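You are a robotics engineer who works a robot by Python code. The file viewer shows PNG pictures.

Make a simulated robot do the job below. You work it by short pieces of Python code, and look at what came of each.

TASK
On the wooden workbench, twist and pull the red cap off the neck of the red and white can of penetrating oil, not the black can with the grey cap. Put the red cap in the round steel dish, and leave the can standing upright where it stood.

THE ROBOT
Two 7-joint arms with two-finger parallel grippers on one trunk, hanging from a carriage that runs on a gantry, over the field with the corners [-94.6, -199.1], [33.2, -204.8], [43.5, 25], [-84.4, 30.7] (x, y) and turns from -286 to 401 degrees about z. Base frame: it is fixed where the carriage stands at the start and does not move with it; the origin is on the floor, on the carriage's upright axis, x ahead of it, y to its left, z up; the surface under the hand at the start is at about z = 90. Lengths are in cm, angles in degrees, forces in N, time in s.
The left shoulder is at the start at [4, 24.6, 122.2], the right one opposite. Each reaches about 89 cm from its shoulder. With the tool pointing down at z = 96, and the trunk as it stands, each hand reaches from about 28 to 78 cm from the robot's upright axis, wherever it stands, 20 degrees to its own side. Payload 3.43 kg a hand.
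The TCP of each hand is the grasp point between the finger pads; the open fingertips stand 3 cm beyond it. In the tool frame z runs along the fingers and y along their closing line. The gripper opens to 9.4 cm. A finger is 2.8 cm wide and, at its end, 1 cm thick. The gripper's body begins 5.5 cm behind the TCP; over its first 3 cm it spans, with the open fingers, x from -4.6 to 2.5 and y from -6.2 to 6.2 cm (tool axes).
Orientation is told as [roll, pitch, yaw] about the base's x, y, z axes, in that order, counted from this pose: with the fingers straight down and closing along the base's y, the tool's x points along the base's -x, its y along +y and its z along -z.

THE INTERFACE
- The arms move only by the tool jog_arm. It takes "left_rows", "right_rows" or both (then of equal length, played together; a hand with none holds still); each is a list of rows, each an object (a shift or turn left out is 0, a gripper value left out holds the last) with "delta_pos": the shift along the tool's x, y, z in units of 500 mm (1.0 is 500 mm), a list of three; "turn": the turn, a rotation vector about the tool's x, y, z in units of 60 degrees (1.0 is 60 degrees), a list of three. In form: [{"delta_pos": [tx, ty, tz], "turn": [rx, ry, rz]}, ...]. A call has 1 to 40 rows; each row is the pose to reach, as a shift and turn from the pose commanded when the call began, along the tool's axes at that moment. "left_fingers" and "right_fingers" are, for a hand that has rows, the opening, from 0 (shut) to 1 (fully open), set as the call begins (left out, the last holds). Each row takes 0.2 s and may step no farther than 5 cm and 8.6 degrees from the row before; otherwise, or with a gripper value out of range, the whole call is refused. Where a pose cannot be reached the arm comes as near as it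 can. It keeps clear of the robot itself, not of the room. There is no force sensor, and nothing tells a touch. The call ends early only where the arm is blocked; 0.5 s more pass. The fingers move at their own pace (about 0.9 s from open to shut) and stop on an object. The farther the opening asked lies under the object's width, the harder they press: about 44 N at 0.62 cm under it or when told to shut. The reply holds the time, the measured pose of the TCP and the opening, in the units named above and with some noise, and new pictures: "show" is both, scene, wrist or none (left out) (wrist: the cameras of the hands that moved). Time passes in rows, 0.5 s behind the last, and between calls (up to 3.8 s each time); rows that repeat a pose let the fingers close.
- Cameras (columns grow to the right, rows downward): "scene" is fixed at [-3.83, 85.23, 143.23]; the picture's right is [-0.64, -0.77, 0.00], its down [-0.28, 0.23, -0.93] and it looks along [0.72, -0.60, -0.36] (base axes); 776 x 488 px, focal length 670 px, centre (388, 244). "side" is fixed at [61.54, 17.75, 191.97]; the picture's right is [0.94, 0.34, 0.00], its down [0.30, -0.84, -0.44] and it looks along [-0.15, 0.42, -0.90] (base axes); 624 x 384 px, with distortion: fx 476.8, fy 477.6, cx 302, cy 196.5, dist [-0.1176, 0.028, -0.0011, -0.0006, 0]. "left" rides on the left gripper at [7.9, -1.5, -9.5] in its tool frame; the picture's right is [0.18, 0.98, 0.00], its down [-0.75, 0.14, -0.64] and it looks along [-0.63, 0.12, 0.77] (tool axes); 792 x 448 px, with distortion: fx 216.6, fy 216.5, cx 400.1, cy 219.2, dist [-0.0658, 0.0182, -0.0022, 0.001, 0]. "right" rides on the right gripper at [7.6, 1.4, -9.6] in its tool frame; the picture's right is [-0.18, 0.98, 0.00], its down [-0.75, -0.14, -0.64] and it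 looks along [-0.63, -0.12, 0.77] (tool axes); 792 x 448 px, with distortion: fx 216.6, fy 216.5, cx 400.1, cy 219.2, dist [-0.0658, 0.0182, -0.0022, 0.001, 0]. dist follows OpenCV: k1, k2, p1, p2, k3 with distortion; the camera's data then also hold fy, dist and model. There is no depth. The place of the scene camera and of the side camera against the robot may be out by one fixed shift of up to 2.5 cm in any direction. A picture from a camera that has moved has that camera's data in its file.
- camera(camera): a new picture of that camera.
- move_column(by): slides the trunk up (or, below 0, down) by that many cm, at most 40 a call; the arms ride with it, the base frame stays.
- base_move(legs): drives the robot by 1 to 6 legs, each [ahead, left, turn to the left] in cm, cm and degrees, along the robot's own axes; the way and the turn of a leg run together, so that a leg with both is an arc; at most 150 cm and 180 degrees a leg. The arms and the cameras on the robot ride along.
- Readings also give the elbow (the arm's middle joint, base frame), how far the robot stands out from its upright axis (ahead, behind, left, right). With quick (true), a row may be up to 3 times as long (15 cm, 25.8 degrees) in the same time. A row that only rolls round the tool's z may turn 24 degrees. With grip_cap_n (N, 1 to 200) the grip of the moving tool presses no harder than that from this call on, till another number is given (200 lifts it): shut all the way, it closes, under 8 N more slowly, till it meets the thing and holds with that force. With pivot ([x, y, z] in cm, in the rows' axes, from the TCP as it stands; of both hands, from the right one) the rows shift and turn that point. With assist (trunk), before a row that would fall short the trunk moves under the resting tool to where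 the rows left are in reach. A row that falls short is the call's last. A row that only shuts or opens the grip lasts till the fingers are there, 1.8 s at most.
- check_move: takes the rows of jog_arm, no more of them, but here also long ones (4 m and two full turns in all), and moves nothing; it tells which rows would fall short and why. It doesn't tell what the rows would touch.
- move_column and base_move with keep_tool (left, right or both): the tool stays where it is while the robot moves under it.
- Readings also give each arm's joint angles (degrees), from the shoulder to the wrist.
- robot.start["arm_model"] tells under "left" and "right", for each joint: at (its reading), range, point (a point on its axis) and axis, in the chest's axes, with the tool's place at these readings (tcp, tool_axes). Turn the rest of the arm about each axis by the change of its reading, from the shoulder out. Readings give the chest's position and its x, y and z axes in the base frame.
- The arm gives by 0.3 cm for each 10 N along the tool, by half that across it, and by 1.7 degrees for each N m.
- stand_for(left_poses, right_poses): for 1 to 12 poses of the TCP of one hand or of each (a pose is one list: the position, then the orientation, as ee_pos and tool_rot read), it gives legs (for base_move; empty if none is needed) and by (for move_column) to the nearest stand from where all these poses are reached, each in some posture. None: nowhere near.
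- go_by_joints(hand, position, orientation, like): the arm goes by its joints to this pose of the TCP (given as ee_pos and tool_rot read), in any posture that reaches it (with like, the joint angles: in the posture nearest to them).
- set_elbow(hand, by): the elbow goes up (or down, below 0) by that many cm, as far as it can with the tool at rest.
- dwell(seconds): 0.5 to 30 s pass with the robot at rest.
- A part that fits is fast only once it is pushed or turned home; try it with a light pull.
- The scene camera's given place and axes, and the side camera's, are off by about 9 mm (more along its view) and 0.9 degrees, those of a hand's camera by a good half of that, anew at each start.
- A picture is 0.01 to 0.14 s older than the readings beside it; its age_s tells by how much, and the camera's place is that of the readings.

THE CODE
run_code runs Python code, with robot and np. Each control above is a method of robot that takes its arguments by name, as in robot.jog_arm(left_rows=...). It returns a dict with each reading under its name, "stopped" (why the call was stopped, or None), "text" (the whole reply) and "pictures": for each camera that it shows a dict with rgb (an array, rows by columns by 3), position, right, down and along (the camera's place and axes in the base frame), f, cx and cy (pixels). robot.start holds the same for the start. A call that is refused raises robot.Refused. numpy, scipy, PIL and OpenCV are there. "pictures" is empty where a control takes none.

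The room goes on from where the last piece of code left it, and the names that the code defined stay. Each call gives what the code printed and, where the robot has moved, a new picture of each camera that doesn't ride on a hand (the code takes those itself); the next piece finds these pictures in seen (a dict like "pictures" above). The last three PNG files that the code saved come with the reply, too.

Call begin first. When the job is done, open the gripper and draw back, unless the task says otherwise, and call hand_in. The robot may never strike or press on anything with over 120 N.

Request:
begin()

```text
The code runs in /workdir/runs/start0.
t: 0.0
left_ee_pos: [29.61, 40.82, 126.37]
left_tool_rot: [0.1, 0.0, 0.0]
left_width: 9.42
left_joint angles: [15.4, 141.4, 9.0, 119.5, -83.6, 56.2, 119.8]
left_elbow: [-0.16, 45.26, 148.85]
right_ee_pos: [39.05, 3.63, 125.27]
right_tool_rot: [-0.1, 0.0, -0.1]
right_width: 9.38
right_joint angles: [155.7, 0.8, -118.5, 94.9, -54.5, 63.2, -172.2]
right_elbow: [19.39, -22.61, 152.44]
trunk travel left (down, up): [-37.5, 40.6]
robot x, y, heading: [0.08, 0.03, 0.1]
stands out: [43.6, 9.4, 53.5, 31.6]
chest position: [0.05, -0.01, 122.21]
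chest axes: [[1.0, 0.0, 0.0], [0.0, 1.0, 0.0], [0.0, 0.0, 1.0]]
at 0 s; pictures: scene, side
```

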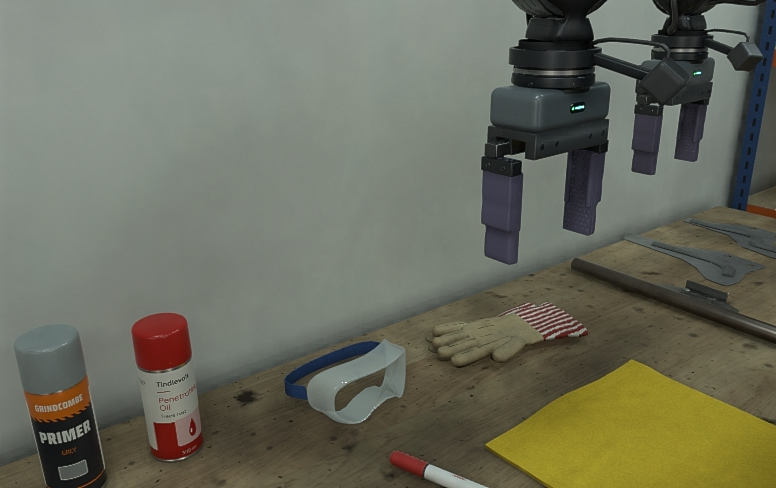

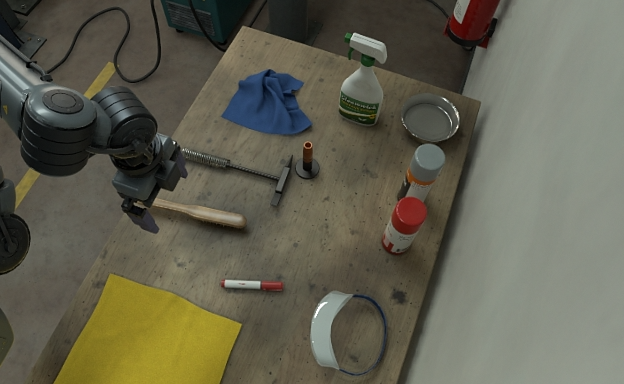

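```python
import json
from PIL import Image
for k,v in robot.start.items():
    if k not in ('pictures',): print(k, v)
for k,p in robot.start['pictures'].items():
    print(k, {a:b for a,b in p.items() if a!='rgb'})
def save(p,name,scale=1):
    im=Image.fromarray(np.asarray(p['rgb']).astype(np.uint8))
    if scale!=1: im=im.resize((int(im.width*scale),int(im.height*scale)),Image.LANCZOS)
    im.save(name)
r=robot.camera(camera='left'); L0=r['pictures']['left']; save(L0,'l0.png',1.5)
print({a:b for a,b in L0.items() if a!='rgb'})
r=robot.camera(camera='right'); R0=r['pictures']['right']; save(R0,'r0.png',1.5)
save(robot.start['pictures']['side'],'side0.png',2.5)
```

```text
stopped None
text t: 0.0
left_ee_pos: [29.61, 40.82, 126.37]
left_tool_rot: [0.1, 0.0, 0.0]
left_width: 9.42
left_joint angles: [15.4, 141.4, 9.0, 119.5, -83.6, 56.2, 119.8]
left_elbow: [-0.16, 45.26, 148.85]
right_ee_pos: [39.05, 3.63, 125.27]
right_tool_rot: [-0.1, 0.0, -0.1]
right_width: 9.38
right_joint angles: [155.7, 0.8, -118.5, 94.9, -54.5, 63.2, -172.2]
right_elbow: [19.39, -22.61, 152.44]
trunk travel left (down, up): [-37.5, 40.6]
robot x, y, heading: [0.08, 0.03, 0.1]
stands out: [43.6, 9.4, 53.5, 31.6]
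chest position: [0.05, -0.01, 122.21]
chest axes: [[1.0, 0.0, 0.0], [0.0, 1.0, 0.0], [0.0, 0.0, 1.0]]
t 0.0
left_ee_pos [29.61, 40.82, 126.37]
left_tool_rot [0.1, 0.0, 0.0]
left_width 9.42
left_joint angles [15.4, 141.4, 9.0, 119.5, -83.6, 56.2, 119.8]
left_elbow [-0.16, 45.26, 148.85]
right_ee_pos [39.05, 3.63, 125.27]
right_tool_rot [-0.1, 0.0, -0.1]
right_width 9.38
right_joint angles [155.7, 0.8, -118.5, 94.9, -54.5, 63.2, -172.2]
right_elbow [19.39, -22.61, 152.44]
trunk travel left (down, up) [-37.5, 40.6]
robot x, y, heading [0.08, 0.03, 0.1]
stands out [43.6, 9.4, 53.5, 31.6]
chest position [0.05, -0.01, 122.21]
chest axes [[1.0, 0.0, 0.0], [0.0, 1.0, 0.0], [0.0, 0.0, 1.0]]
arm_model {'left': {'at': [15.37, 141.36, 8.99, 119.54, -83.65, 56.18, 119.75], 'range': [[-66.0, 170.0], [-23.0, 147.0], [-147.0, 147.0], [2.0, 144.0], [-84.0, 84.0], [-115.0, 115.0], [-172.0, 172.0]], 'point': [[4.0, 17.32, 0.0], [4.0, 24.62, 0.0], [1.9, 30.96, 7.66], [-0.12, 45.39, 26.63], [26.45, 35.18, 27.49], [29.68, 40.82, 23.13], [29.68, 40.82, 17.63]], 'axis': [[0.0, -1.0, 0.0], [0.9642, 0.0, 0.2651], [0.207, -0.6244, -0.7532], [0.3142, 0.7715, -0.5532], [-0.2766, -0.4831, -0.8307], [-0.8678, 0.4969, 0.0001], [0.0001, 0.0001, 1.0]], 'slides': [False, False, False, False, False, False, False], 'tcp': [29.68, 40.81, 4.13], 'tool_axes': [[-1.0, 0.0007, 0.0001], [0.0007, 1.0, -0.0001], [-0.0001, -0.0001, -1.0]]}, 'right': {'at': [155.74, 0.79, -118.5, 94.95, -54.52, 63.16, -172.23], 'range': [[-66.0, 170.0], [-23.0, 147.0], [-147.0, 147.0], [2.0, 144.0], [-84.0, 84.0], [-115.0, 115.0], [-172.0, 172.0]], 'point': [[4.0, -17.32, 0.0], [4.0, -24.62, 0.0], [8.18, -24.76, 9.27], [19.3, -22.34, 30.31], [32.1, 2.67, 25.66], [39.01, 3.61, 22.13], [39.01, 3.6, 16.63]], 'axis': [[0.0, -1.0, 0.0], [0.9117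, 0.0, -0.4109], [0.4109, -0.0138, 0.9116], [-0.7985, 0.4771, 0.3671], [0.4473, 0.062, 0.8922], [-0.1353, 0.9908, -0.001], [0.0, -0.001, -1.0]], 'slides': [False, False, False, False, False, False, False], 'tcp': [39.01, 3.59, 3.13], 'tool_axes': [[-1.0, -0.0002, 0.0], [-0.0002, 1.0, -0.001], [0.0, -0.001, -1.0]]}}
scene {'position': array([ -3.83,  85.23, 143.23]), 'right': array([-0.6397, -0.7686,  0.    ]), 'down': array([-0.2769,  0.2305, -0.9328]), 'along': array([ 0.717 , -0.5968, -0.3603]), 'f': 670.4, 'cx': 388.0, 'cy': 244.0, 'age_s': 0.027}
right {'position': array([ 31.33,   5.16, 134.94]), 'right': array([1.852e-01, 9.827e-01, 5.000e-04]), 'down': array([ 0.7538, -0.1423,  0.6415]), 'along': array([ 0.6305, -0.1183, -0.7672]), 'f': 216.6, 'cx': 400.1, 'cy': 219.2, 'fy': 216.5, 'dist': array([-0.0658,  0.0182, -0.0022,  0.001 ,  0.    ]), 'model': 'radial', 'age_s': 0.029}
left {'position': array([ 21.81,  39.38, 135.88]), 'right': array([-1.829e-01,  9.831e-01, -2.000e-04]), 'down': array([0.7544, 0.1405, 0.6413]), 'along': array([ 0.6305,  0.1172, -0.7673]), 'f': 216.6, 'cx': 400.1, 'cy': 219.2, 'fy': 216.5, 'dist': array([-0.0658,  0.0182, -0.0022,  0.001 ,  0.    ]), 'model': 'radial', 'age_s': 0.047}
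side {'position': array([ 61.54,  17.75, 191.97]), 'right': array([0.9417, 0.3365, 0.    ]), 'down': array([ 0.3016, -0.844 , -0.4435]), 'along': array([-0.1492,  0.4176, -0.8963]), 'f': 476.8, 'cx': 302.0, 'cy': 196.5, 'fy': 477.6, 'dist': array([-0.1176,  0.028 , -0.0011, -0.0006,  0.    ]), 'model': 'radial', 'age_s': 0.027}
{'position': array([ 21.81,  39.38, 135.88]), 'right': array([-1.829e-01,  9.831e-01, -2.000e-04]), 'down': array([0.7544, 0.1405, 0.6413]), 'along': array([ 0.6305,  0.1172, -0.7673]), 'f': 216.6, 'cx': 400.1, 'cy': 219.2, 'fy': 216.5, 'dist': array([-0.0658,  0.0182, -0.0022,  0.001 ,  0.    ]), 'model': 'radial', 'age_s': 0.047}
at 0 s; pictures: l0.png, r0.png, side0.png
```

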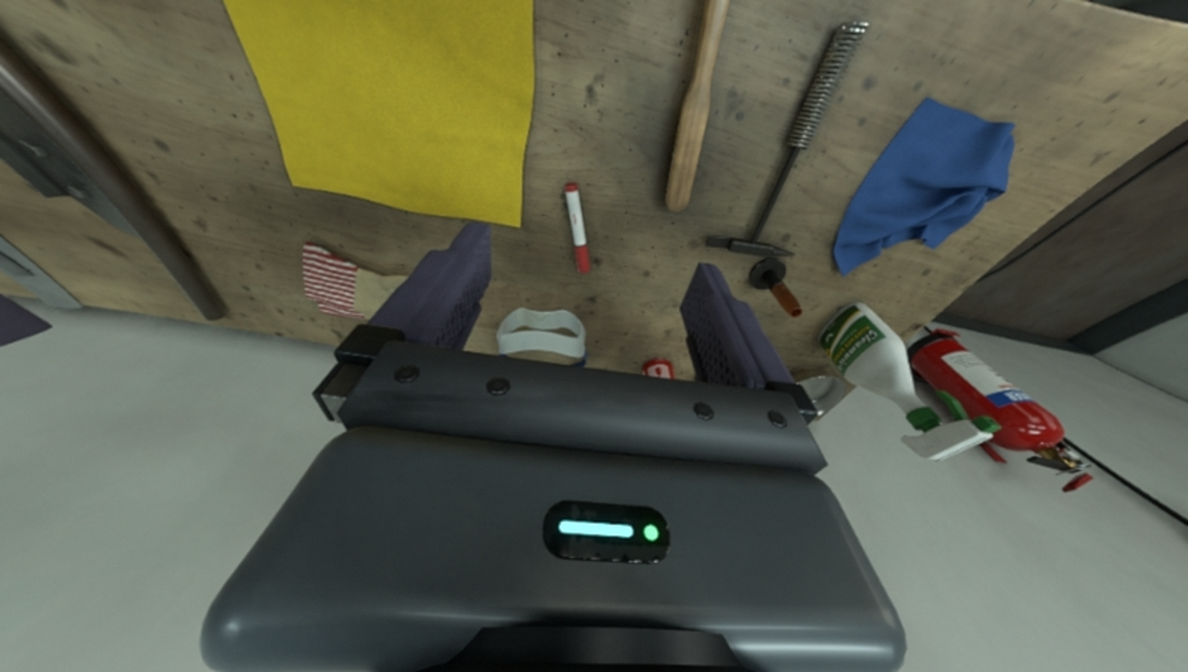

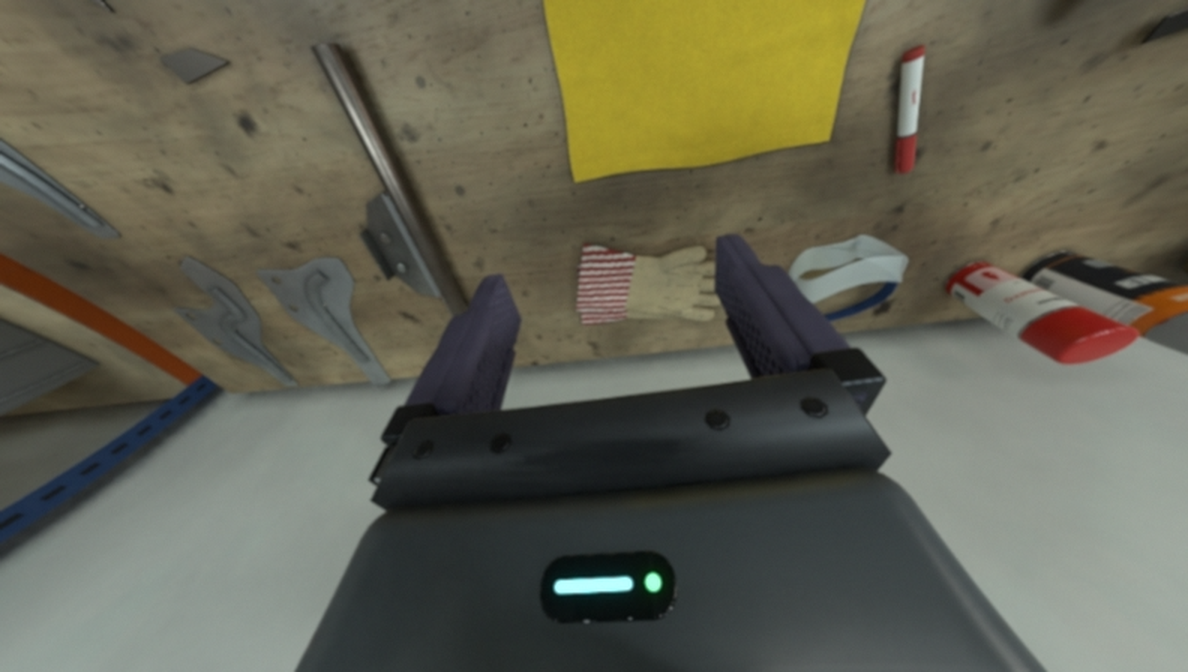

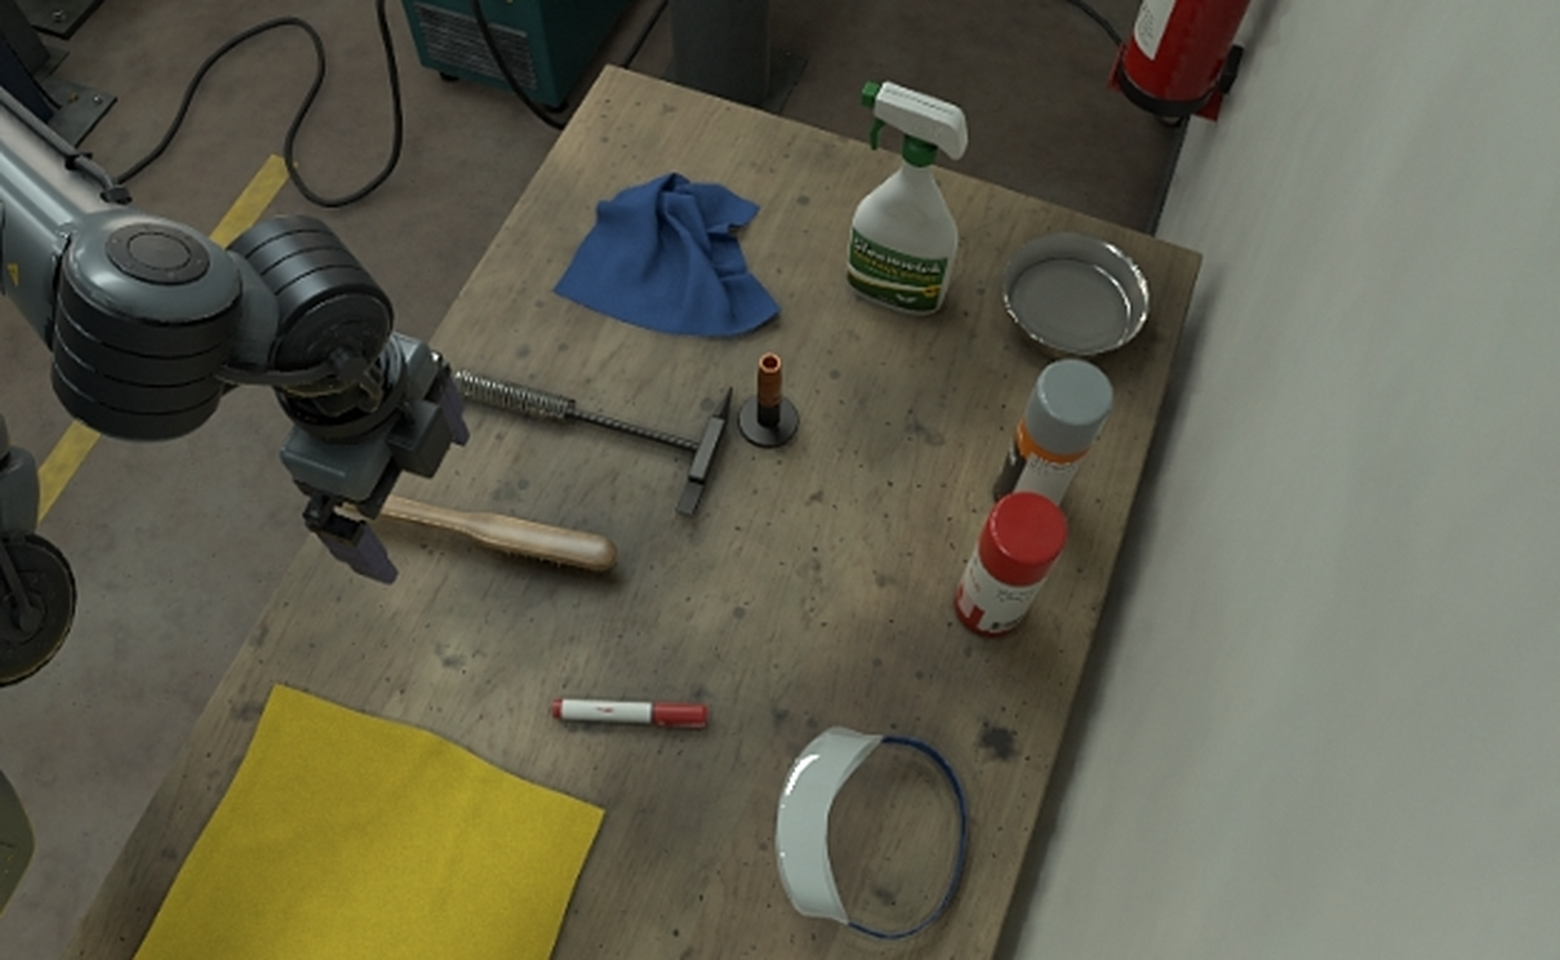

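```python
import cv2
from scipy.spatial.transform import Rotation as Rot
def Kof(p): return np.array([[p['f'],0,p['cx']],[0,p.get('fy',p['f']),p['cy']],[0,0,1.]])
def Dof(p): return np.array(p.get('dist',np.zeros(5)),float)
def Rc(p): return np.array([p['right'],p['down'],p['along']],float)
def ray(p,u,v):
    x=cv2.undistortPointsIter(np.array([[[u,v]]],float),Kof(p),Dof(p),None,None,(3,100,1e-9))[0,0]
    d=Rc(p).T@np.array([x[0],x[1],1.]); return np.array(p['position'],float), d/np.linalg.norm(d)
def onz(p,u,v,z):
    o,d=ray(p,u,v); return o+d*(z-o[2])/d[2]
def proj(p,X):
    X=np.atleast_2d(np.array(X,float)); c=(X-np.array(p['position']))@Rc(p).T
    uv,_=cv2.projectPoints(c,np.zeros(3),np.zeros(3),Kof(p),Dof(p)); return uv[:,0]
def tri(obs):
    A=np.zeros((3,3));b=np.zeros(3)
    rs=[ray(*o) for o in obs]
    for o,d in rs:
        M=np.eye(3)-np.outer(d,d);A+=M;b+=M@o
    X=np.linalg.solve(A,b)
    return X,[round(float(np.linalg.norm(np.cross(X-o,d))),2) for o,d in rs]
np.set_printoptions(precision=2,suppress=True)
SC=robot.start['pictures']['scene'];SD=robot.start['pictures']['side']
print('red top',tri([(SC,160,324),(SD,1030/2.5,525/2.5),(R0,1098/1.5,344/1.5)]))
print('grey top',tri([(SC,47,338),(SD,1075/2.5,393/2.5)]))
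print('marker cap end',tri([(SC,393,457),(SD,707/2.5,716/2.5),(R0,904/1.5,171/1.5),(L0,584/1.5,270/1.5)]))
print('yellow corner',tri([(SC,486,445),(SD,605/2.5,811/2.5),(R0,830/1.5,140/1.5),(L0,521/1.5,226/1.5)]))
for n,uv in dict(dish=(1076,300),c1=(1201,255),c2=(607,66),edge=(995,958),redbase=(990,605),primerbase=(1028,485),spray=(897,290),nozzle=(768,422),gog=(830,830),gogtop=(860,735),edgefront=(70,950)).items():
    print(n,onz(SD,uv[0]/2.5,uv[1]/2.5,90))
print(onz(SC,177,450,90),onz(SC,250,376,90),onz(SC,600,253,90))
```

```text
red top (array([ 68.58,  61.33, 106.32]), [1.09, 0.82, 0.41])
grey top (array([ 69.08,  73.29, 108.15]), [0.82, 0.82])
marker cap end (array([47.95, 42.28, 90.17]), [1.02, 0.82, 0.93, 0.7])
yellow corner (array([42.54, 31.79, 89.84]), [1.08, 0.67, 0.96, 0.47])
dish [68.78 97.64 90.  ]
c1 [ 80.49 108.33  90.  ]
c2 [  9.3  112.03  90.  ]
edge [77.3  31.88 90.  ]
redbase [68.77 61.57 90.  ]
primerbase [69.11 74.73 90.  ]
spray [50.67 92.35 90.  ]
nozzle [43.22 72.83 90.  ]
gog [61.27 37.37 90.  ]
gogtop [61.16 46.04 90.  ]
edgefront [ 4.84  5.38 90.  ]
[64.73 61.86 90.  ] [73.88 46.75 90.  ] [ 69.13 -34.24  90.  ]
at 0 s; pictures: none, as the robot has not moved
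```

```python
from scipy.optimize import least_squares
AM=robot.start['arm_model']
R0m=np.diag([-1.,1,-1])
def rpy2R(rpy): return Rot.from_euler('xyz',rpy,degrees=True).as_matrix()@R0m
def R2rpy(R): return Rot.from_matrix(R@R0m.T).as_euler('xyz',degrees=True)
def Rz(a): return Rot.from_euler('z',a,degrees=True).as_matrix()
def fk(h,q,full=False):
    m=AM[h];R=np.eye(3);t=np.zeros(3);pts=[]
    for i in range(7):
        p=np.array(m['point'][i]);a=np.array(m['axis'][i]);a=a/np.linalg.norm(a)
        pts.append(R@p+t)
        Ri=Rot.from_rotvec(a*np.radians(q[i]-m['at'][i])).as_matrix()
        t=t+R@(p-Ri@p);R=R@Ri
    P=R@np.array(m['tcp'])+t;T=R@np.array(m['tool_axes']).T
    return (P,T,np.array(pts)) if full else (P,T)
def ik(h,P,T,chest,head,q0,w=0.002):
    Pc=Rz(-head)@(np.array(P)-np.array(chest));Tc=Rz(-head)@T
    rg=np.array(AM[h]['range']);mid=rg.mean(1);half=(rg[:,1]-rg[:,0])/2
    def f(q):
        p,t=fk(h,q)
        return np.r_[p-Pc,Rot.from_matrix(t@Tc.T).as_rotvec()*30,w*(q-q0)]
    s=least_squares(f,np.clip(q0,rg[:,0]+3.1,rg[:,1]-3.1),bounds=(rg[:,0]+3,rg[:,1]-3),max_nfev=60)
    e=np.linalg.norm(s.fun[:6]);pts=fk(h,s.x,True)[2]@Rz(head).T+np.array(chest)
    return s.x,e,pts
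def sideR(head,tilt):
    z=np.array([np.cos(np.radians(head))*np.cos(np.radians(tilt)),np.sin(np.radians(head))*np.cos(np.radians(tilt)),-np.sin(np.radians(tilt))])
    x=np.array([0,0,1.])-z*z[2];x/=np.linalg.norm(x)
    return np.array([x,np.cross(z,x),z]).T
CAN=np.array([68.5,61.5,90])
print(R2rpy(sideR(25,12)))
for hd in (15,30,45):
    rp=[[68.5,61.5,96]+list(R2rpy(sideR(hd,12))),list(np.array([68.5,61.5,96])-10*sideR(hd,12)[:,2])+list(R2rpy(sideR(hd,12)))]
    lp=[[68.5,61.5,105,0,0,hd],[68.5,61.5,118,0,0,hd]]
    r=robot.stand_for(left_poses=lp,right_poses=rp);print(hd,r['text'])
    r=robot.stand_for(left_poses=lp+[[68.5,97,96,0,0,hd]],right_poses=rp);print(hd,r['text'])
```

```text
[  -0.   78. -155.]
15 legs: [[27.8, 25.68, 0.0], [0.0, 0.0, 15.0]]
by: -10.0
15 legs: [[27.8, 25.68, 0.0], [0.0, 0.0, 15.0]]
by: -10.0
30 legs: [[27.8, 25.68, 0.0]]
by: -10.0
30 legs: [[27.8, 25.68, 0.0]]
by: -10.0
45 legs: [[20.32, 26.01, 0.0], [0.0, 0.0, 15.0]]
by: 0.0
45 legs: [[33.62, 25.42, 0.0]]
by: -10.0
at 0 s; pictures: scene, side
```

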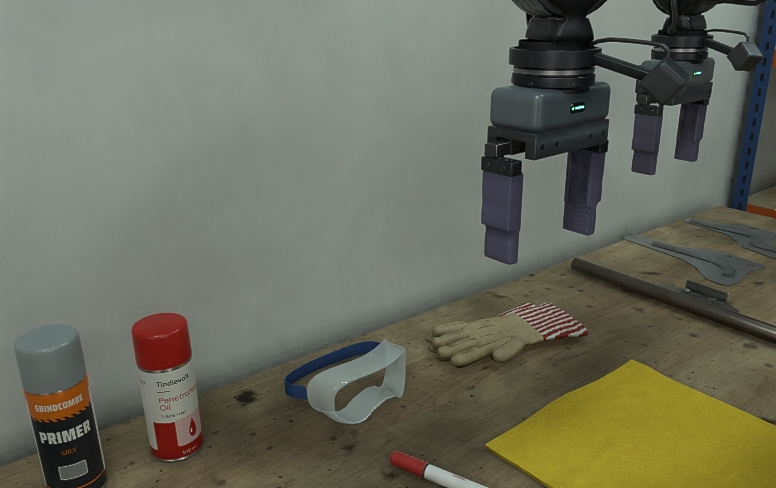

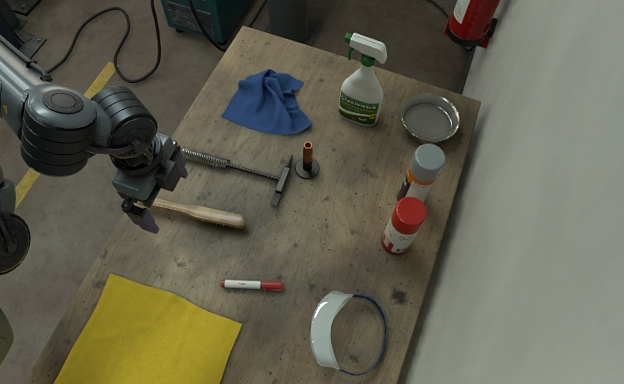

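```python
ST=dict(robot.start)
CMD={}
def upd(r):
    for k,v in r.items():
        if k not in('pictures','text'): ST[k]=v
    return r
def meas(h): return np.array(ST[h+'_ee_pos'],float), rpy2R(ST[h+'_tool_rot'])
def sync(h=None):
    for k in ([h] if h else ['left','right']): CMD[k]=meas(k)
sync()
def mkrows(h,wps,step=2.5,ang=6.0,hold=0):
    P0,T0=CMD[h];rows=[];Pp,Tp=P0,T0
    for P,T in wps:
        P=np.array(P,float);rv=Rot.from_matrix(Tp.T@T).as_rotvec()
        n=int(max(1,np.ceil(np.linalg.norm(P-Pp)/step),np.ceil(np.degrees(np.linalg.norm(rv))/ang)))
        for i in range(1,n+1):
            p=Pp+(P-Pp)*i/n;t=Tp@Rot.from_rotvec(rv*i/n).as_matrix()
            rows.append({'delta_pos':[float(x) for x in T0.T@(p-P0)/50],'turn':[float(x) for x in np.degrees(Rot.from_matrix(T0.T@t).as_rotvec())/60]})
        Pp,Tp=P,T
    rows+= [rows[-1]]*hold
    return rows
def stat(h=None):
    for k in ([h] if h else ['left','right']):
        print(k,ST[k+'_ee_pos'],ST[k+'_tool_rot'],'w',ST[k+'_width'],'q',ST[k+'_joint angles'],'elb',ST[k+'_elbow'])
def move(h,wps,step=2.5,ang=6.0,hold=0,fingers=None,check=False,**kw):
    rows=mkrows(h,wps,step,ang,hold)
    if check:
        r=robot.check_move(**{h+'_rows':rows});print(r['text']);return r
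    a={h+'_rows':rows}
    if fingers is not None:a[h+'_fingers']=fingers
    r=upd(robot.jog_arm(**a,**kw))
    if r['stopped']: print('STOPPED',r['stopped']);print(r['text']);sync(h)
    else: CMD[h]=(np.array(wps[-1][0],float),wps[-1][1])
    stat(h);return r
def cam(c,name=None,scale=1.5):
    p=robot.camera(camera=c)['pictures'][c]
    if name: save(p,name,scale)
    return p
P,T=CMD['right']
P1=P+np.array([3,-8,0])
r=move('right',[(P1,Rz(-80)@T),(P1,Rz(-160)@T)],ang=7)
print(r['text'])
R1=cam('right','r1.png')
```

```text
right [42.03, -4.39, 125.36] [-0.2, 0.0, -160.1] w 9.38 q [149.0, 11.4, -115.3, 96.2, -73.6, 56.0, -30.1] elb [22.6, -28.76, 150.36]
t: 5.3
left_ee_pos: [29.61, 40.82, 126.37]
left_tool_rot: [0.1, 0.0, 0.0]
left_width: 9.42
left_joint angles: [15.4, 141.3, 9.0, 119.6, -83.6, 56.1, 119.9]
left_elbow: [-0.29, 45.46, 148.83]
right_ee_pos: [42.03, -4.39, 125.36]
right_tool_rot: [-0.2, 0.0, -160.1]
right_width: 9.38
right_joint angles: [149.0, 11.4, -115.3, 96.2, -73.6, 56.0, -30.1]
right_elbow: [22.6, -28.76, 150.36]
right joints allow a turn about the tool's z of: [200.0, -170.0]
trunk travel left (down, up): [-37.5, 40.6]
robot x, y, heading: [0.08, 0.03, 0.1]
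stands out: [52.2, 9.4, 53.5, 35.6]
chest position: [0.05, -0.01, 122.26]
chest axes: [[1.0, 0.0, 0.0], [0.0, 1.0, 0.0], [0.0, 0.0, 1.0]]
at 5 s; pictures: scene, side, r1.png
```

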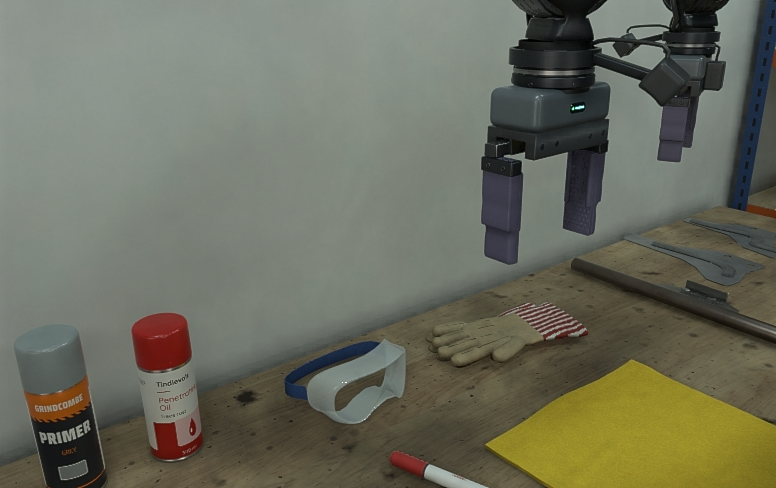

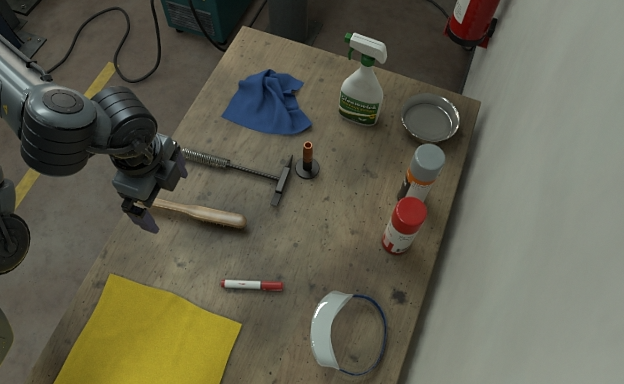

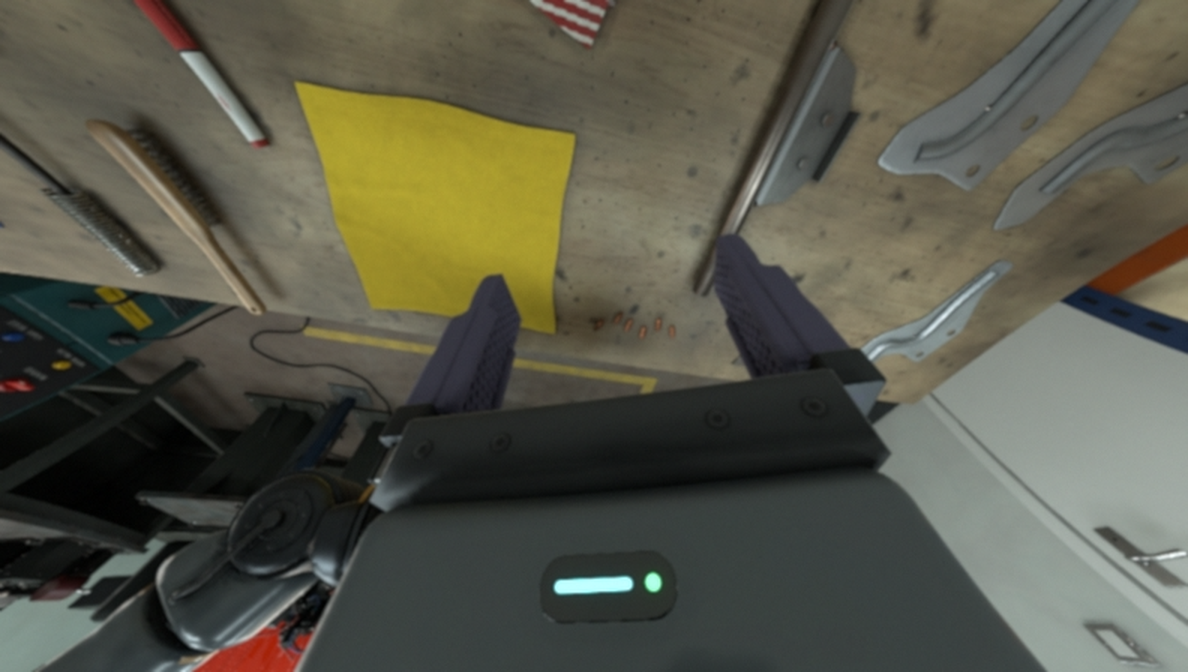

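```python
P,T=CMD['right']
Ry=lambda a:Rot.from_euler('y',a,degrees=True).as_matrix()
wp=[(P+np.array([-4,0,-8]),Rz(-15)@Ry(35)@T)]
move('right',wp,check=True)
r=move('right',wp)
R2=cam('right','r2.png')
print(proj(R2,[[0,0,z] for z in (90,100,105,110,115,122)])*1.5)
```

```text
every row is in reach
right [38.22, -4.34, 117.18] [-13.4, -32.8, -171.2] w 9.38 q [131.5, 14.9, -116.3, 94.3, -71.3, 73.9, -17.4] elb [30.01, -30.56, 143.41]
[[619.28 235.16]
 [614.63 288.12]
 [612.11 316.72]
 [609.45 346.79]
 [606.66 378.31]
 [602.51 424.86]]
at 7 s; pictures: scene, side, r2.png
```

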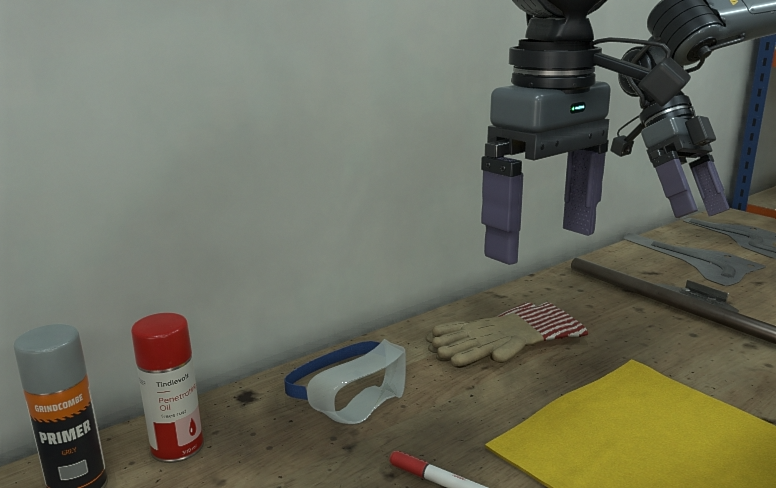

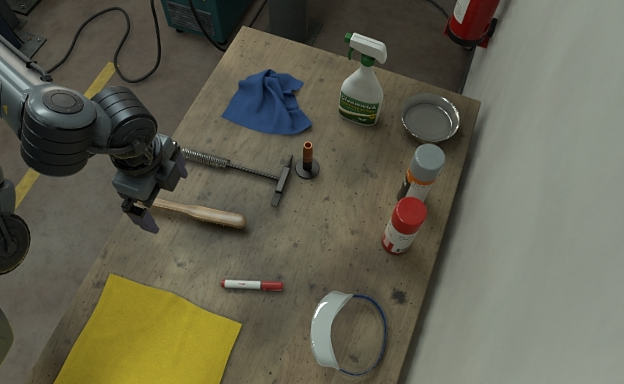

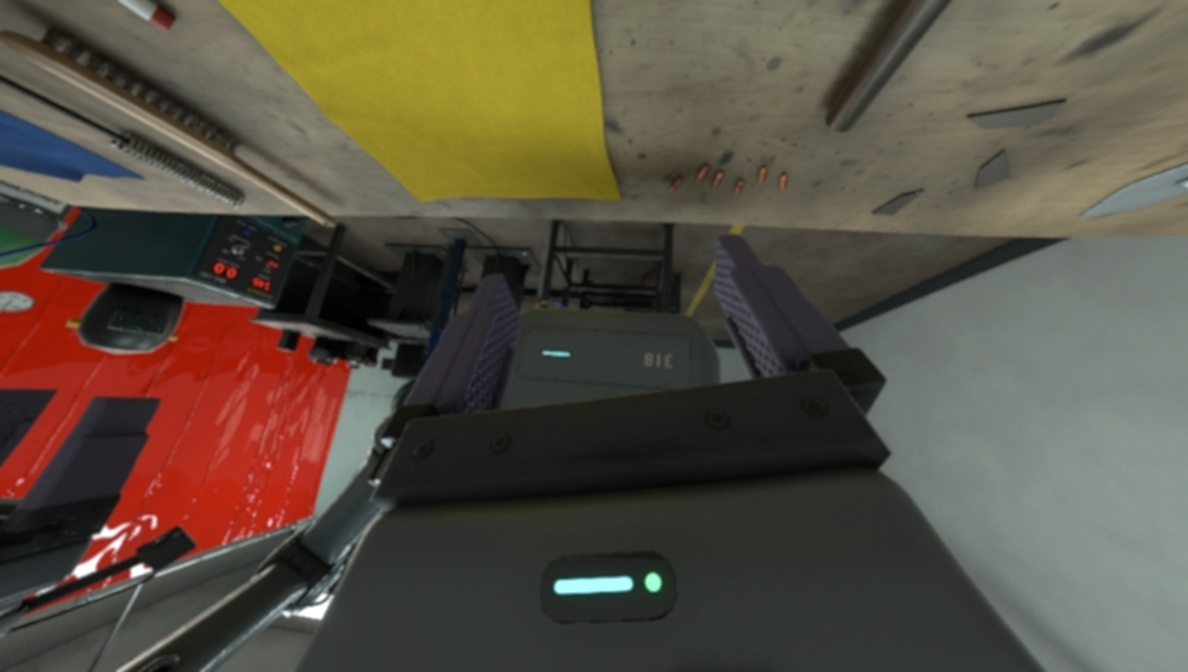

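```python
rng=np.random.default_rng(0)
def sols(h,P,T,chest,head,n=14):
    rg=np.array(AM[h]['range']);out=[]
    for i in range(n):
        q0=rg[:,0]+(rg[:,1]-rg[:,0])*(0.15+0.7*rng.random(7))
        q,e,pts=ik(h,P,T,chest,head,q0)
        if e<0.1: out.append((float(np.minimum(q-rg[:,0],rg[:,1]-q).min()),q,pts))
    out.sort(key=lambda a:-a[0]);return out
for (x,y,hd,cz) in [(20,25,15,122),(28,25,15,122),(28,25,30,122),(20,25,35,122),(30,25,0,122)]:
    print('== stand',x,y,hd,cz)
    for ah in (20,40):
        s=sols('right',[68.5,61.5,96],sideR(ah,12),[x,y,cz],hd,10)
        for m,q,pts in s[:2]: print(' R',ah,round(m),q.round(0),'elb',pts[3].round(0),'w5',pts[4].round(0),'w6',pts[5].round(0))
    for nm,P in (('cap',[68.5,61.5,105]),('dish',[68.5,97,96])):
        s=sols('left',P,rpy2R([0,0,25]),[x,y,cz],hd,8)
        for m,q,pts in s[:2]: print(' L',nm,round(m),q.round(0),'elb',pts[3].round(0),'w5',pts[4].round(0))
```

```text
== stand 20 25 15 122
 R 20 8 [  72.  -15. -110.   70.   12.  -81.  -84.] elb [ 56.  21. 111.] w5 [ 53.  48. 101.] w6 [ 51.  55. 100.]
 R 20 8 [  74.  -15. -110.   70.    4.  -81.  -76.] elb [ 57.  21. 112.] w5 [ 53.  48. 102.] w6 [ 51.  55. 100.]
 R 40 20 [  62.   -3. -101.   78.   31.  -55. -118.] elb [ 57.  15. 106.] w5 [54. 42. 98.] w6 [ 54.  50. 100.]
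 R 40 19 [  65.   -4. -104.   79.   29.  -57. -112.] elb [ 58.  15. 107.] w5 [55. 42. 98.] w6 [ 54.  50. 100.]
 L cap 3 [ 115.   30. -115.   83.  -81.   23.  150.] elb [ 41.  71. 134.] w5 [ 67.  59. 131.]
 L cap 3 [ 115.   30. -115.   83.  -81.   23.  150.] elb [ 41.  71. 134.] w5 [ 67.  59. 131.]
 L dish 20 [ 70.  26.   9.  23.   4. -95. -21.] elb [ 42.  72. 115.] w5 [ 63.  91. 114.]
 L dish 13 [ 74.  29.   8.  15. -19. -92.  -1.] elb [ 41.  74. 117.] w5 [ 61.  94. 115.]
== stand 28 25 15 122
 R 20 4 [  73.  -19. -108.   77.  -13.  -92.  -61.] elb [ 63.  23. 112.] w5 [ 54.  49. 104.] w6 [ 51.  55. 100.]
 R 20 4 [  72.  -19. -114.   76.   18.  -92.  -86.] elb [ 63.  23. 111.] w5 [ 54.  48. 100.] w6 [ 51.  55. 100.]
 R 40 11 [  84.  -12. -119.   88.    2.  -74.  -66.] elb [ 67.  20. 117.] w5 [ 58.  43. 103.] w6 [ 54.  50. 100.]
 R 40 8 [  88.  -15. -120.   88.  -16.  -74.  -46.] elb [ 66.  22. 119.] w5 [ 57.  45. 106.] w6 [ 54.  50. 100.]
 L cap 3 [-47. 144.  47. 107. -66.  27. 164.] elb [ 43.  73. 140.] w5 [ 66.  59. 131.]
 L cap 3 [ 120.   42. -115.  104.  -81.   20.  159.] elb [ 43.  76. 134.] w5 [ 67.  60. 131.]
 L dish 8 [  99.   37. -137.   27.  -76.   40.   92.] elb [ 48.  75. 124.] w5 [ 70.  92. 121.]
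 L dish 5 [  97.   36. -135.   22.  -79.   40.   88.] elb [ 49.  75. 123.] w5 [ 71.  93. 121.]
== stand 28 25 30 122
 R 20 13 [  73.   -3. -108.   88.   -1. -102.  -69.] elb [ 69.  26. 111.] w5 [ 55.  49. 102.] w6 [ 51.  55. 100.]
 R 20 13 [  72.   -3. -106.   88.   -8. -102.  -64.] elb [ 69.  26. 111.] w5 [ 56.  49. 103.] w6 [ 51.  55. 100.]
 R 40 25 [  85.    2. -118.   99.  -10.  -85.  -54.] elb [ 72.  24. 118.] w5 [ 59.  45. 105.] w6 [ 54.  50. 100.]
 R 40 24 [  83.    3. -123.   98.   27.  -84.  -86.] elb [ 72.  23. 116.] w5 [ 59.  43. 101.] w6 [ 54.  50. 100.]
 L cap 3 [ 113.   20. -109.   87.  -81.   22.  150.] elb [ 41.  71. 134.] w5 [ 67.  59. 131.]
 L dish 19 [ 71.  15.   6.  25.  -9. -96. -12.] elb [ 42.  72. 114.] w5 [ 62.  92. 114.]
 L dish 18 [ 71.  14.   5.  25.  -2. -97. -18.] elb [ 43.  72. 114.] w5 [ 63.  92. 114.]
== stand 20 25 35 122
 R 20 20 [ 73.   7. -99.  87. -31. -95. -46.] elb [ 65.  25. 112.] w5 [ 55.  51. 105.] w6 [ 51.  55. 100.]
 R 20 19 [ 73.   6. -97.  85. -42. -96. -37.] elb [ 64.  25. 112.] w5 [ 55.  51. 106.] w6 [ 51.  55. 100.]
 R 40 22 [  94.    7. -125.   97.  -28.  -76.  -28.] elb [ 66.  25. 123.] w5 [ 56.  46. 107.] w6 [ 54.  50. 100.]
 R 40 21 [  49.   15.  -87.   93.   58.  -57. -151.] elb [ 61.  17. 100.] w5 [52. 44. 95.] w6 [ 54.  50. 100.]
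 L cap 3 [ 110.   -6. -119.   48.  -81.   35.  132.] elb [ 39.  60. 132.] w5 [ 67.  57. 130.]
 L cap 3 [ 110.   -6. -119.   48.  -81.   35.  132.] elb [ 39.  60. 132.] w5 [ 67.  57. 130.]
== stand 30 25 0 122
 L cap 5 [-32. 118.  37. 124. -78.  21. 167.] elb [ 45.  79. 136.] w5 [ 66.  60. 131.]
 L cap 3 [-23. 125.  23. 125. -67.  24. 169.] elb [ 45.  77. 140.] w5 [ 66.  60. 131.]
 L dish 27 [-36. 120.  -9.  70. -50.  38. 117.] elb [ 46.  79. 134.] w5 [ 68.  92. 121.]
 L dish 25 [-36. 122. -12.  71. -46.  40. 120.] elb [ 47.  79. 134.] w5 [ 68.  92. 121.]
at 7 s; pictures: none, as the robot has not moved
```

```python
for (x,y,hd,cz) in [(22,25,25,132),(22,25,25,140),(28,25,20,135),(28,25,20,143),(20,25,35,135)]:
    print('== stand',x,y,hd,cz)
    for ah in (25,40):
        s=sols('right',[68.5,61.5,96],sideR(ah,14),[x,y,cz],hd,10)
        for m,q,pts in s[:2]: print(' R',ah,round(m),q.round(0),'elb',pts[3].round(0),'w5',pts[4].round(0),'w6',pts[5].round(0))
    for nm,P in (('cap',[68.5,61.5,105]),('up',[68.5,61.5,118]),('dish',[68.5,97,96])):
        s=sols('left',P,rpy2R([0,0,25]),[x,y,cz],hd,8)
        for m,q,pts in s[:2]: print(' L',nm,round(m),q.round(0),'elb',pts[3].round(0),'w5',pts[4].round(0))
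```

```text
== stand 22 25 25 132
 R 25 15 [  61.   -8. -118.   66.   43.  -76. -105.] elb [ 59.  23. 115.] w5 [53. 46. 99.] w6 [ 52.  54. 101.]
 R 25 15 [  71.   -8. -120.   71.    0.  -81.  -60.] elb [ 61.  24. 120.] w5 [ 54.  48. 105.] w6 [ 52.  54. 101.]
 R 40 25 [  52.    2. -104.   74.   46.  -53. -124.] elb [ 59.  17. 111.] w5 [54. 42. 98.] w6 [ 54.  50. 101.]
 R 40 23 [  37.    0.  -84.   74.   47.  -40. -147.] elb [ 54.  16. 105.] w5 [51. 43. 98.] w6 [ 54.  50. 101.]
 L cap 3 [  97.   19. -104.   73.  -81.   10.  144.] elb [ 41.  70. 136.] w5 [ 68.  60. 132.]
 L up 3 [ 117.   16. -115.   74.  -81.   30.  145.] elb [ 40.  68. 146.] w5 [ 67.  58. 144.]
 L up 3 [ 117.   16. -115.   74.  -81.   30.  145.] elb [ 40.  68. 146.] w5 [ 67.  58. 144.]
== stand 22 25 25 140
 R 25 10 [  52.  -13. -121.   48.   39.  -67.  -96.] elb [ 54.  24. 119.] w5 [ 52.  46. 101.] w6 [ 52.  54. 101.]
 R 25 7 [  64.  -16. -130.   55.   -1.  -74.  -50.] elb [ 56.  26. 124.] w5 [ 53.  48. 106.] w6 [ 52.  54. 101.]
 R 40 20 [  41.   -3.  -98.   56.   46.  -37. -127.] elb [ 53.  18. 114.] w5 [52. 42. 99.] w6 [ 54.  50. 101.]
 R 40 19 [  38.   -4.  -93.   56.   46.  -33. -132.] elb [ 52.  18. 113.] w5 [51. 43. 99.] w6 [ 54.  50. 101.]
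 L cap 3 [ 84.  19. -96.  67. -81.  -2. 138.] elb [ 42.  70. 136.] w5 [ 69.  62. 132.]
 L cap 3 [ 84.  19. -96.  67. -81.  -2. 138.] elb [ 42.  70. 136.] w5 [ 69.  62. 132.]
 L up 3 [ 105.   19. -108.   75.  -81.   17.  145.] elb [ 41.  70. 148.] w5 [ 67.  59. 144.]
 L up 3 [ 105.   19. -108.   75.  -81.   17.  145.] elb [ 41.  70. 148.] w5 [ 67.  59. 144.]
== stand 28 25 20 135
 R 25 4 [  43.  -19. -111.   52.   64.  -61. -132.] elb [ 55.  23. 111.] w5 [50. 47. 97.] w6 [ 52.  54. 101.]
 R 25 4 [  67.  -19. -125.   66.   -4.  -83.  -54.] elb [ 62.  26. 121.] w5 [ 55.  48. 105.] w6 [ 52.  54. 101.]
 R 40 16 [  45.   -7. -107.   67.   53.  -49. -131.] elb [ 59.  18. 111.] w5 [53. 42. 98.] w6 [ 54.  50. 101.]
 R 40 16 [  45.   -7. -108.   67.   52.  -49. -130.] elb [ 59.  18. 111.] w5 [53. 42. 98.] w6 [ 54.  50. 101.]
 L cap 3 [  93.   37. -101.   95.  -81.    2.  154.] elb [ 44.  76. 136.] w5 [ 68.  61. 132.]
 L up 3 [ 117.   35. -112.   99.  -81.   21.  156.] elb [ 43.  75. 147.] w5 [ 67.  59. 144.]
 L up 3 [ 117.   35. -112.   99.  -81.   21.  156.] elb [ 43.  75. 147.] w5 [ 67.  59. 144.]
 L dish 3 [ 69.  30.  -1.   5. -41. -72.  17.] elb [ 45.  75. 127.] w5 [ 61.  96. 117.]
== stand 28 25 20 143
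 R 40 10 [  40.  -13. -113.   48.   48.  -42. -117.] elb [ 55.  20. 117.] w5 [ 53.  42. 100.] w6 [ 54.  50. 101.]
 R 40 9 [  27.  -14.  -87.   47.   49.  -21. -142.] elb [ 50.  19. 114.] w5 [ 50.  43. 100.] w6 [ 54.  50. 101.]
 L cap 3 [ 78.  36. -91.  89. -81. -10. 147.] elb [ 44.  76. 137.] w5 [ 69.  63. 132.]
 L up 12 [ 111.   34. -118.  100.  -72.   15.  159.] elb [ 44.  75. 152.] w5 [ 67.  60. 145.]
 L up 3 [ 103.   37. -105.   98.  -81.    9.  156.] elb [ 44.  76. 149.] w5 [ 68.  61. 145.]
== stand 20 25 35 135
 R 25 22 [  73.   -1. -121.   72.  -25.  -83.  -31.] elb [ 62.  28. 123.] w5 [ 54.  50. 107.] w6 [ 52.  54. 101.]
 R 25 18 [  74.   -5. -122.   70.  -41.  -80.  -16.] elb [ 60.  30. 124.] w5 [ 53.  52. 108.] w6 [ 52.  54. 101.]
 R 40 30 [  60.   10. -117.   76.   48.  -61. -109.] elb [ 63.  21. 117.] w5 [55. 42. 99.] w6 [ 54.  50. 101.]
 R 40 18 [  70.    8. -129.   78.   36.  -68.  -87.] elb [ 64.  23. 122.] w5 [ 57.  42. 102.] w6 [ 54.  50. 101.]
 L cap 5 [  93.   -5. -109.   44.  -79.   16.  130.] elb [ 40.  62. 136.] w5 [ 68.  59. 132.]
 L cap 3 [  43.  -15.  -17.   67.    5. -112.    8.] elb [ 35.  54. 113.] w5 [ 62.  59. 121.]
 L up 3 [ 110.   -6. -119.   48.  -81.   35.  132.] elb [ 39.  60. 145.] w5 [ 67.  57. 143.]
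 L up 3 [ 110.   -6. -119.   48.  -81.   35.  132.] elb [ 39.  60. 145.] w5 [ 67.  57. 143.]
at 7 s; pictures: none, as the robot has not moved
```

```python
r=upd(robot.move_column(by=8));sync();stat();print(ST['chest position'],r['stopped'])
Tt=sideR(0,15);Pt=np.array([47,3,116.])
q,e,pts=ik('right',Pt,Tt,ST['chest position'],0,np.array([72,0,-120,85,-15,-85,-40.]))
print(q,e,pts)
r=upd(robot.go_by_joints(hand='right',position=list(Pt),orientation=[float(a) for a in R2rpy(Tt)],like=[float(a) for a in q]))
print(r['text']);sync()
R3=cam('right','r3.png')
```

```text
left [29.61, 40.73, 134.32] [0.1, 0.0, -0.1] w 9.42 q [15.4, 141.4, 8.9, 119.6, -83.4, 56.2, 119.9] elb [0.12, 45.26, 156.79]
right [38.15, -4.33, 125.18] [-13.4, -32.8, -171.2] w 9.38 q [132.2, 15.0, -117.2, 94.9, -69.2, 74.3, -16.1] elb [29.38, -30.84, 151.65]
[0.01, -0.02, 130.2] None
[  70.72   18.51  -88.06  124.39  -13.28 -106.16  -79.06] 0.0012605537803428999 [[  4.01 -17.34 130.2 ]
 [  4.01 -24.64 130.2 ]
 [ 13.11 -27.87 127.01]
 [ 35.31 -32.43 119.36]
 [ 31.12  -4.37 121.73]
 [ 28.65   3.   120.92]
 [ 33.96   3.   119.49]]
t: 13.1
left_ee_pos: [29.66, 40.79, 134.37]
left_tool_rot: [0.1, 0.0, 0.0]
left_width: 9.42
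left_joint angles: [15.4, 141.6, 9.0, 119.4, -83.7, 56.4, 119.6]
left_elbow: [-0.18, 45.11, 156.55]
right_ee_pos: [47.02, 3.15, 115.96]
right_tool_rot: [-0.3, 75.1, 179.9]
right_width: 9.38
right_joint angles: [71.5, 18.7, -88.9, 124.6, -11.6, -105.9, -79.9]
right_elbow: [35.5, -32.3, 119.58]
trunk travel left (down, up): [-45.5, 32.6]
robot x, y, heading: [0.08, 0.03, 0.1]
stands out: [50.3, 9.4, 53.4, 38.8]
chest position: [-0.04, -0.01, 130.06]
chest axes: [[1.0, 0.0, 0.0], [0.0, 1.0, 0.0], [0.0, 0.0, 1.0]]
at 13 s; pictures: scene, side, r3.png
```

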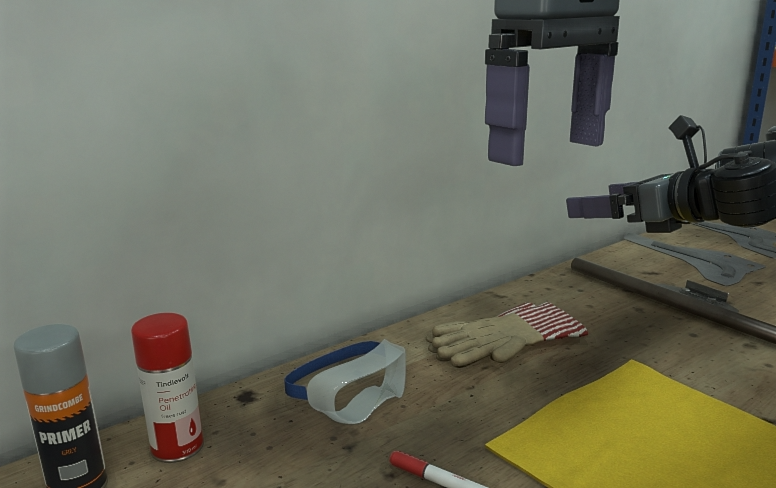

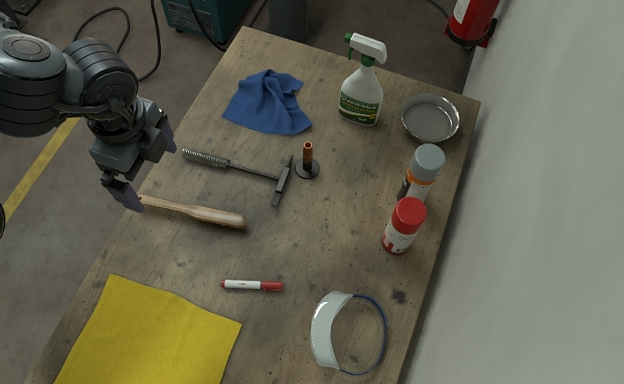

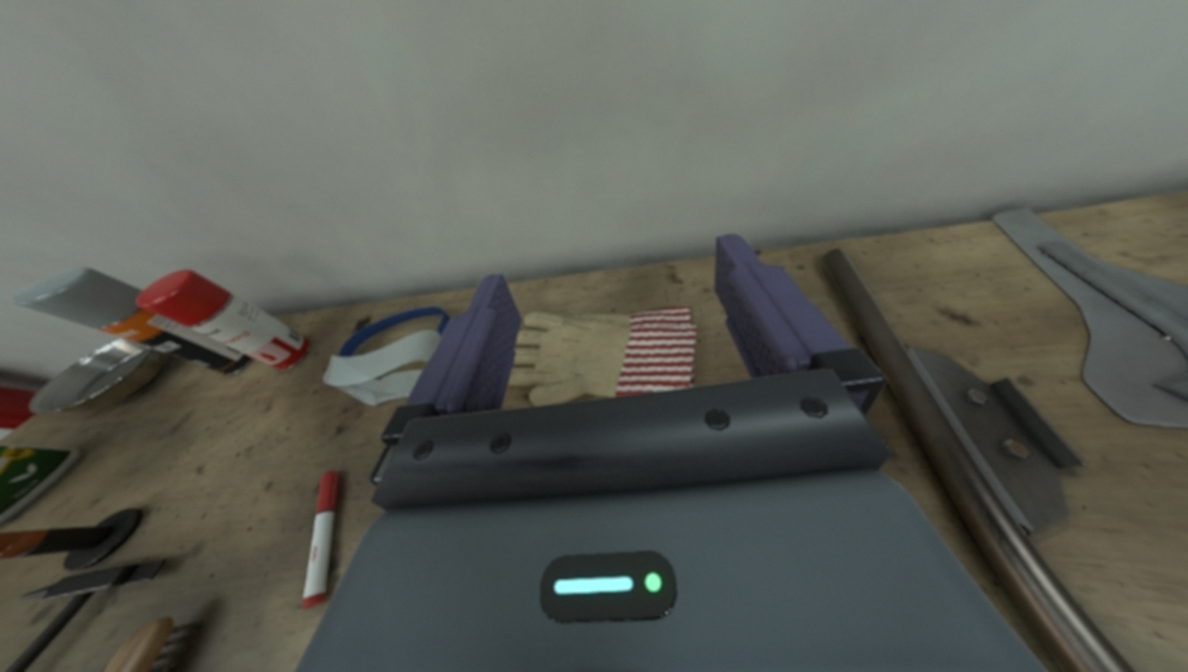

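```python
for uv in [(320,308),(540,278),(830,241),(1180,193)]: print(onz(R3,uv[0]/1.5,uv[1]/1.5,90))
for uv in [(230,392),(530,365),(720,347),(960,320)]: print(onz(R0,uv[0]/1.5,uv[1]/1.5,90))
print('gog left top',tri([(SC,307,385),(R3,331/1.5,358/1.5),(SD,880/2.5,738/2.5)]))
print('red top',tri([(SC,160,324),(SD,1030/2.5,525/2.5),(R0,1098/1.5,344/1.5),(R3,163/1.5,287/1.5)]))
print('red top wrist',tri([(R0,1098/1.5,344/1.5),(R3,163/1.5,287/1.5)]))
print('spray top',tri([(L0,950/1.5,440/1.5),(SD,918/2.5,105/2.5)]))
print('nozzle top',tri([(L0,796/1.5,312/1.5),(SD,770/2.5,362/2.5)]))
print('gog lens corner',tri([(SC,404,349),(SD,808/2.5,913/2.5)]))
```

```text
[78.83 60.07 90.  ]
[76.73 16.3  90.  ]
[ 74.85 -27.31  90.  ]
[ 72.95 -66.16  90.  ]
[ 71.43 -90.23  90.  ]
[ 74.94 -17.3   90.  ]
[76.99 19.87 90.  ]
[78.84 64.5  90.  ]
gog left top (array([62.7 , 44.88, 94.09]), [1.02, 0.79, 0.35])
red top (array([ 68.71,  61.26, 106.51]), [1.25, 0.76, 0.17, 0.57])
red top wrist (array([ 68.97,  61.22, 106.78]), [0.2, 0.2])
spray top (array([ 50.05,  93.01, 114.55]), [0.97, 0.97])
nozzle top (array([43.39, 72.6 , 99.83]), [0.81, 0.81])
gog lens corner (array([61.12, 29.22, 93.8 ]), [0.84, 0.84])
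at 13 s; pictures: none, as the robot has not moved
```

```python
r=upd(robot.base_move(legs=[[18,25,0],[0,0,30]]));print(r['text']);sync()
R4=cam('right','r4.png');L4=cam('left','l4.png')
```

```text
t: 16.5
left_ee_pos: [23.06, 75.14, 134.29]
left_tool_rot: [-0.1, -0.1, 30.4]
left_width: 9.42
left_joint angles: [15.5, 141.4, 9.0, 119.4, -83.7, 56.3, 119.6]
left_elbow: [-5.09, 63.89, 156.57]
right_ee_pos: [57.05, 51.44, 116.02]
right_tool_rot: [-0.4, 75.1, -149.8]
right_width: 9.38
right_joint angles: [71.5, 18.7, -88.8, 124.5, -11.6, -105.9, -79.9]
right_elbow: [65.0, 14.72, 119.54]
trunk travel left (down, up): [-45.4, 32.7]
robot x, y, heading: [18.17, 24.75, 30.4]
stands out: [50.3, 9.4, 53.5, 38.8]
chest position: [18.15, 24.87, 130.03]
chest axes: [[0.8623, 0.5064, -0.0001], [-0.5064, 0.8623, 0.0004], [0.0002, -0.0003, 1.0]]
at 17 s; pictures: scene, side, r4.png, l4.png
```

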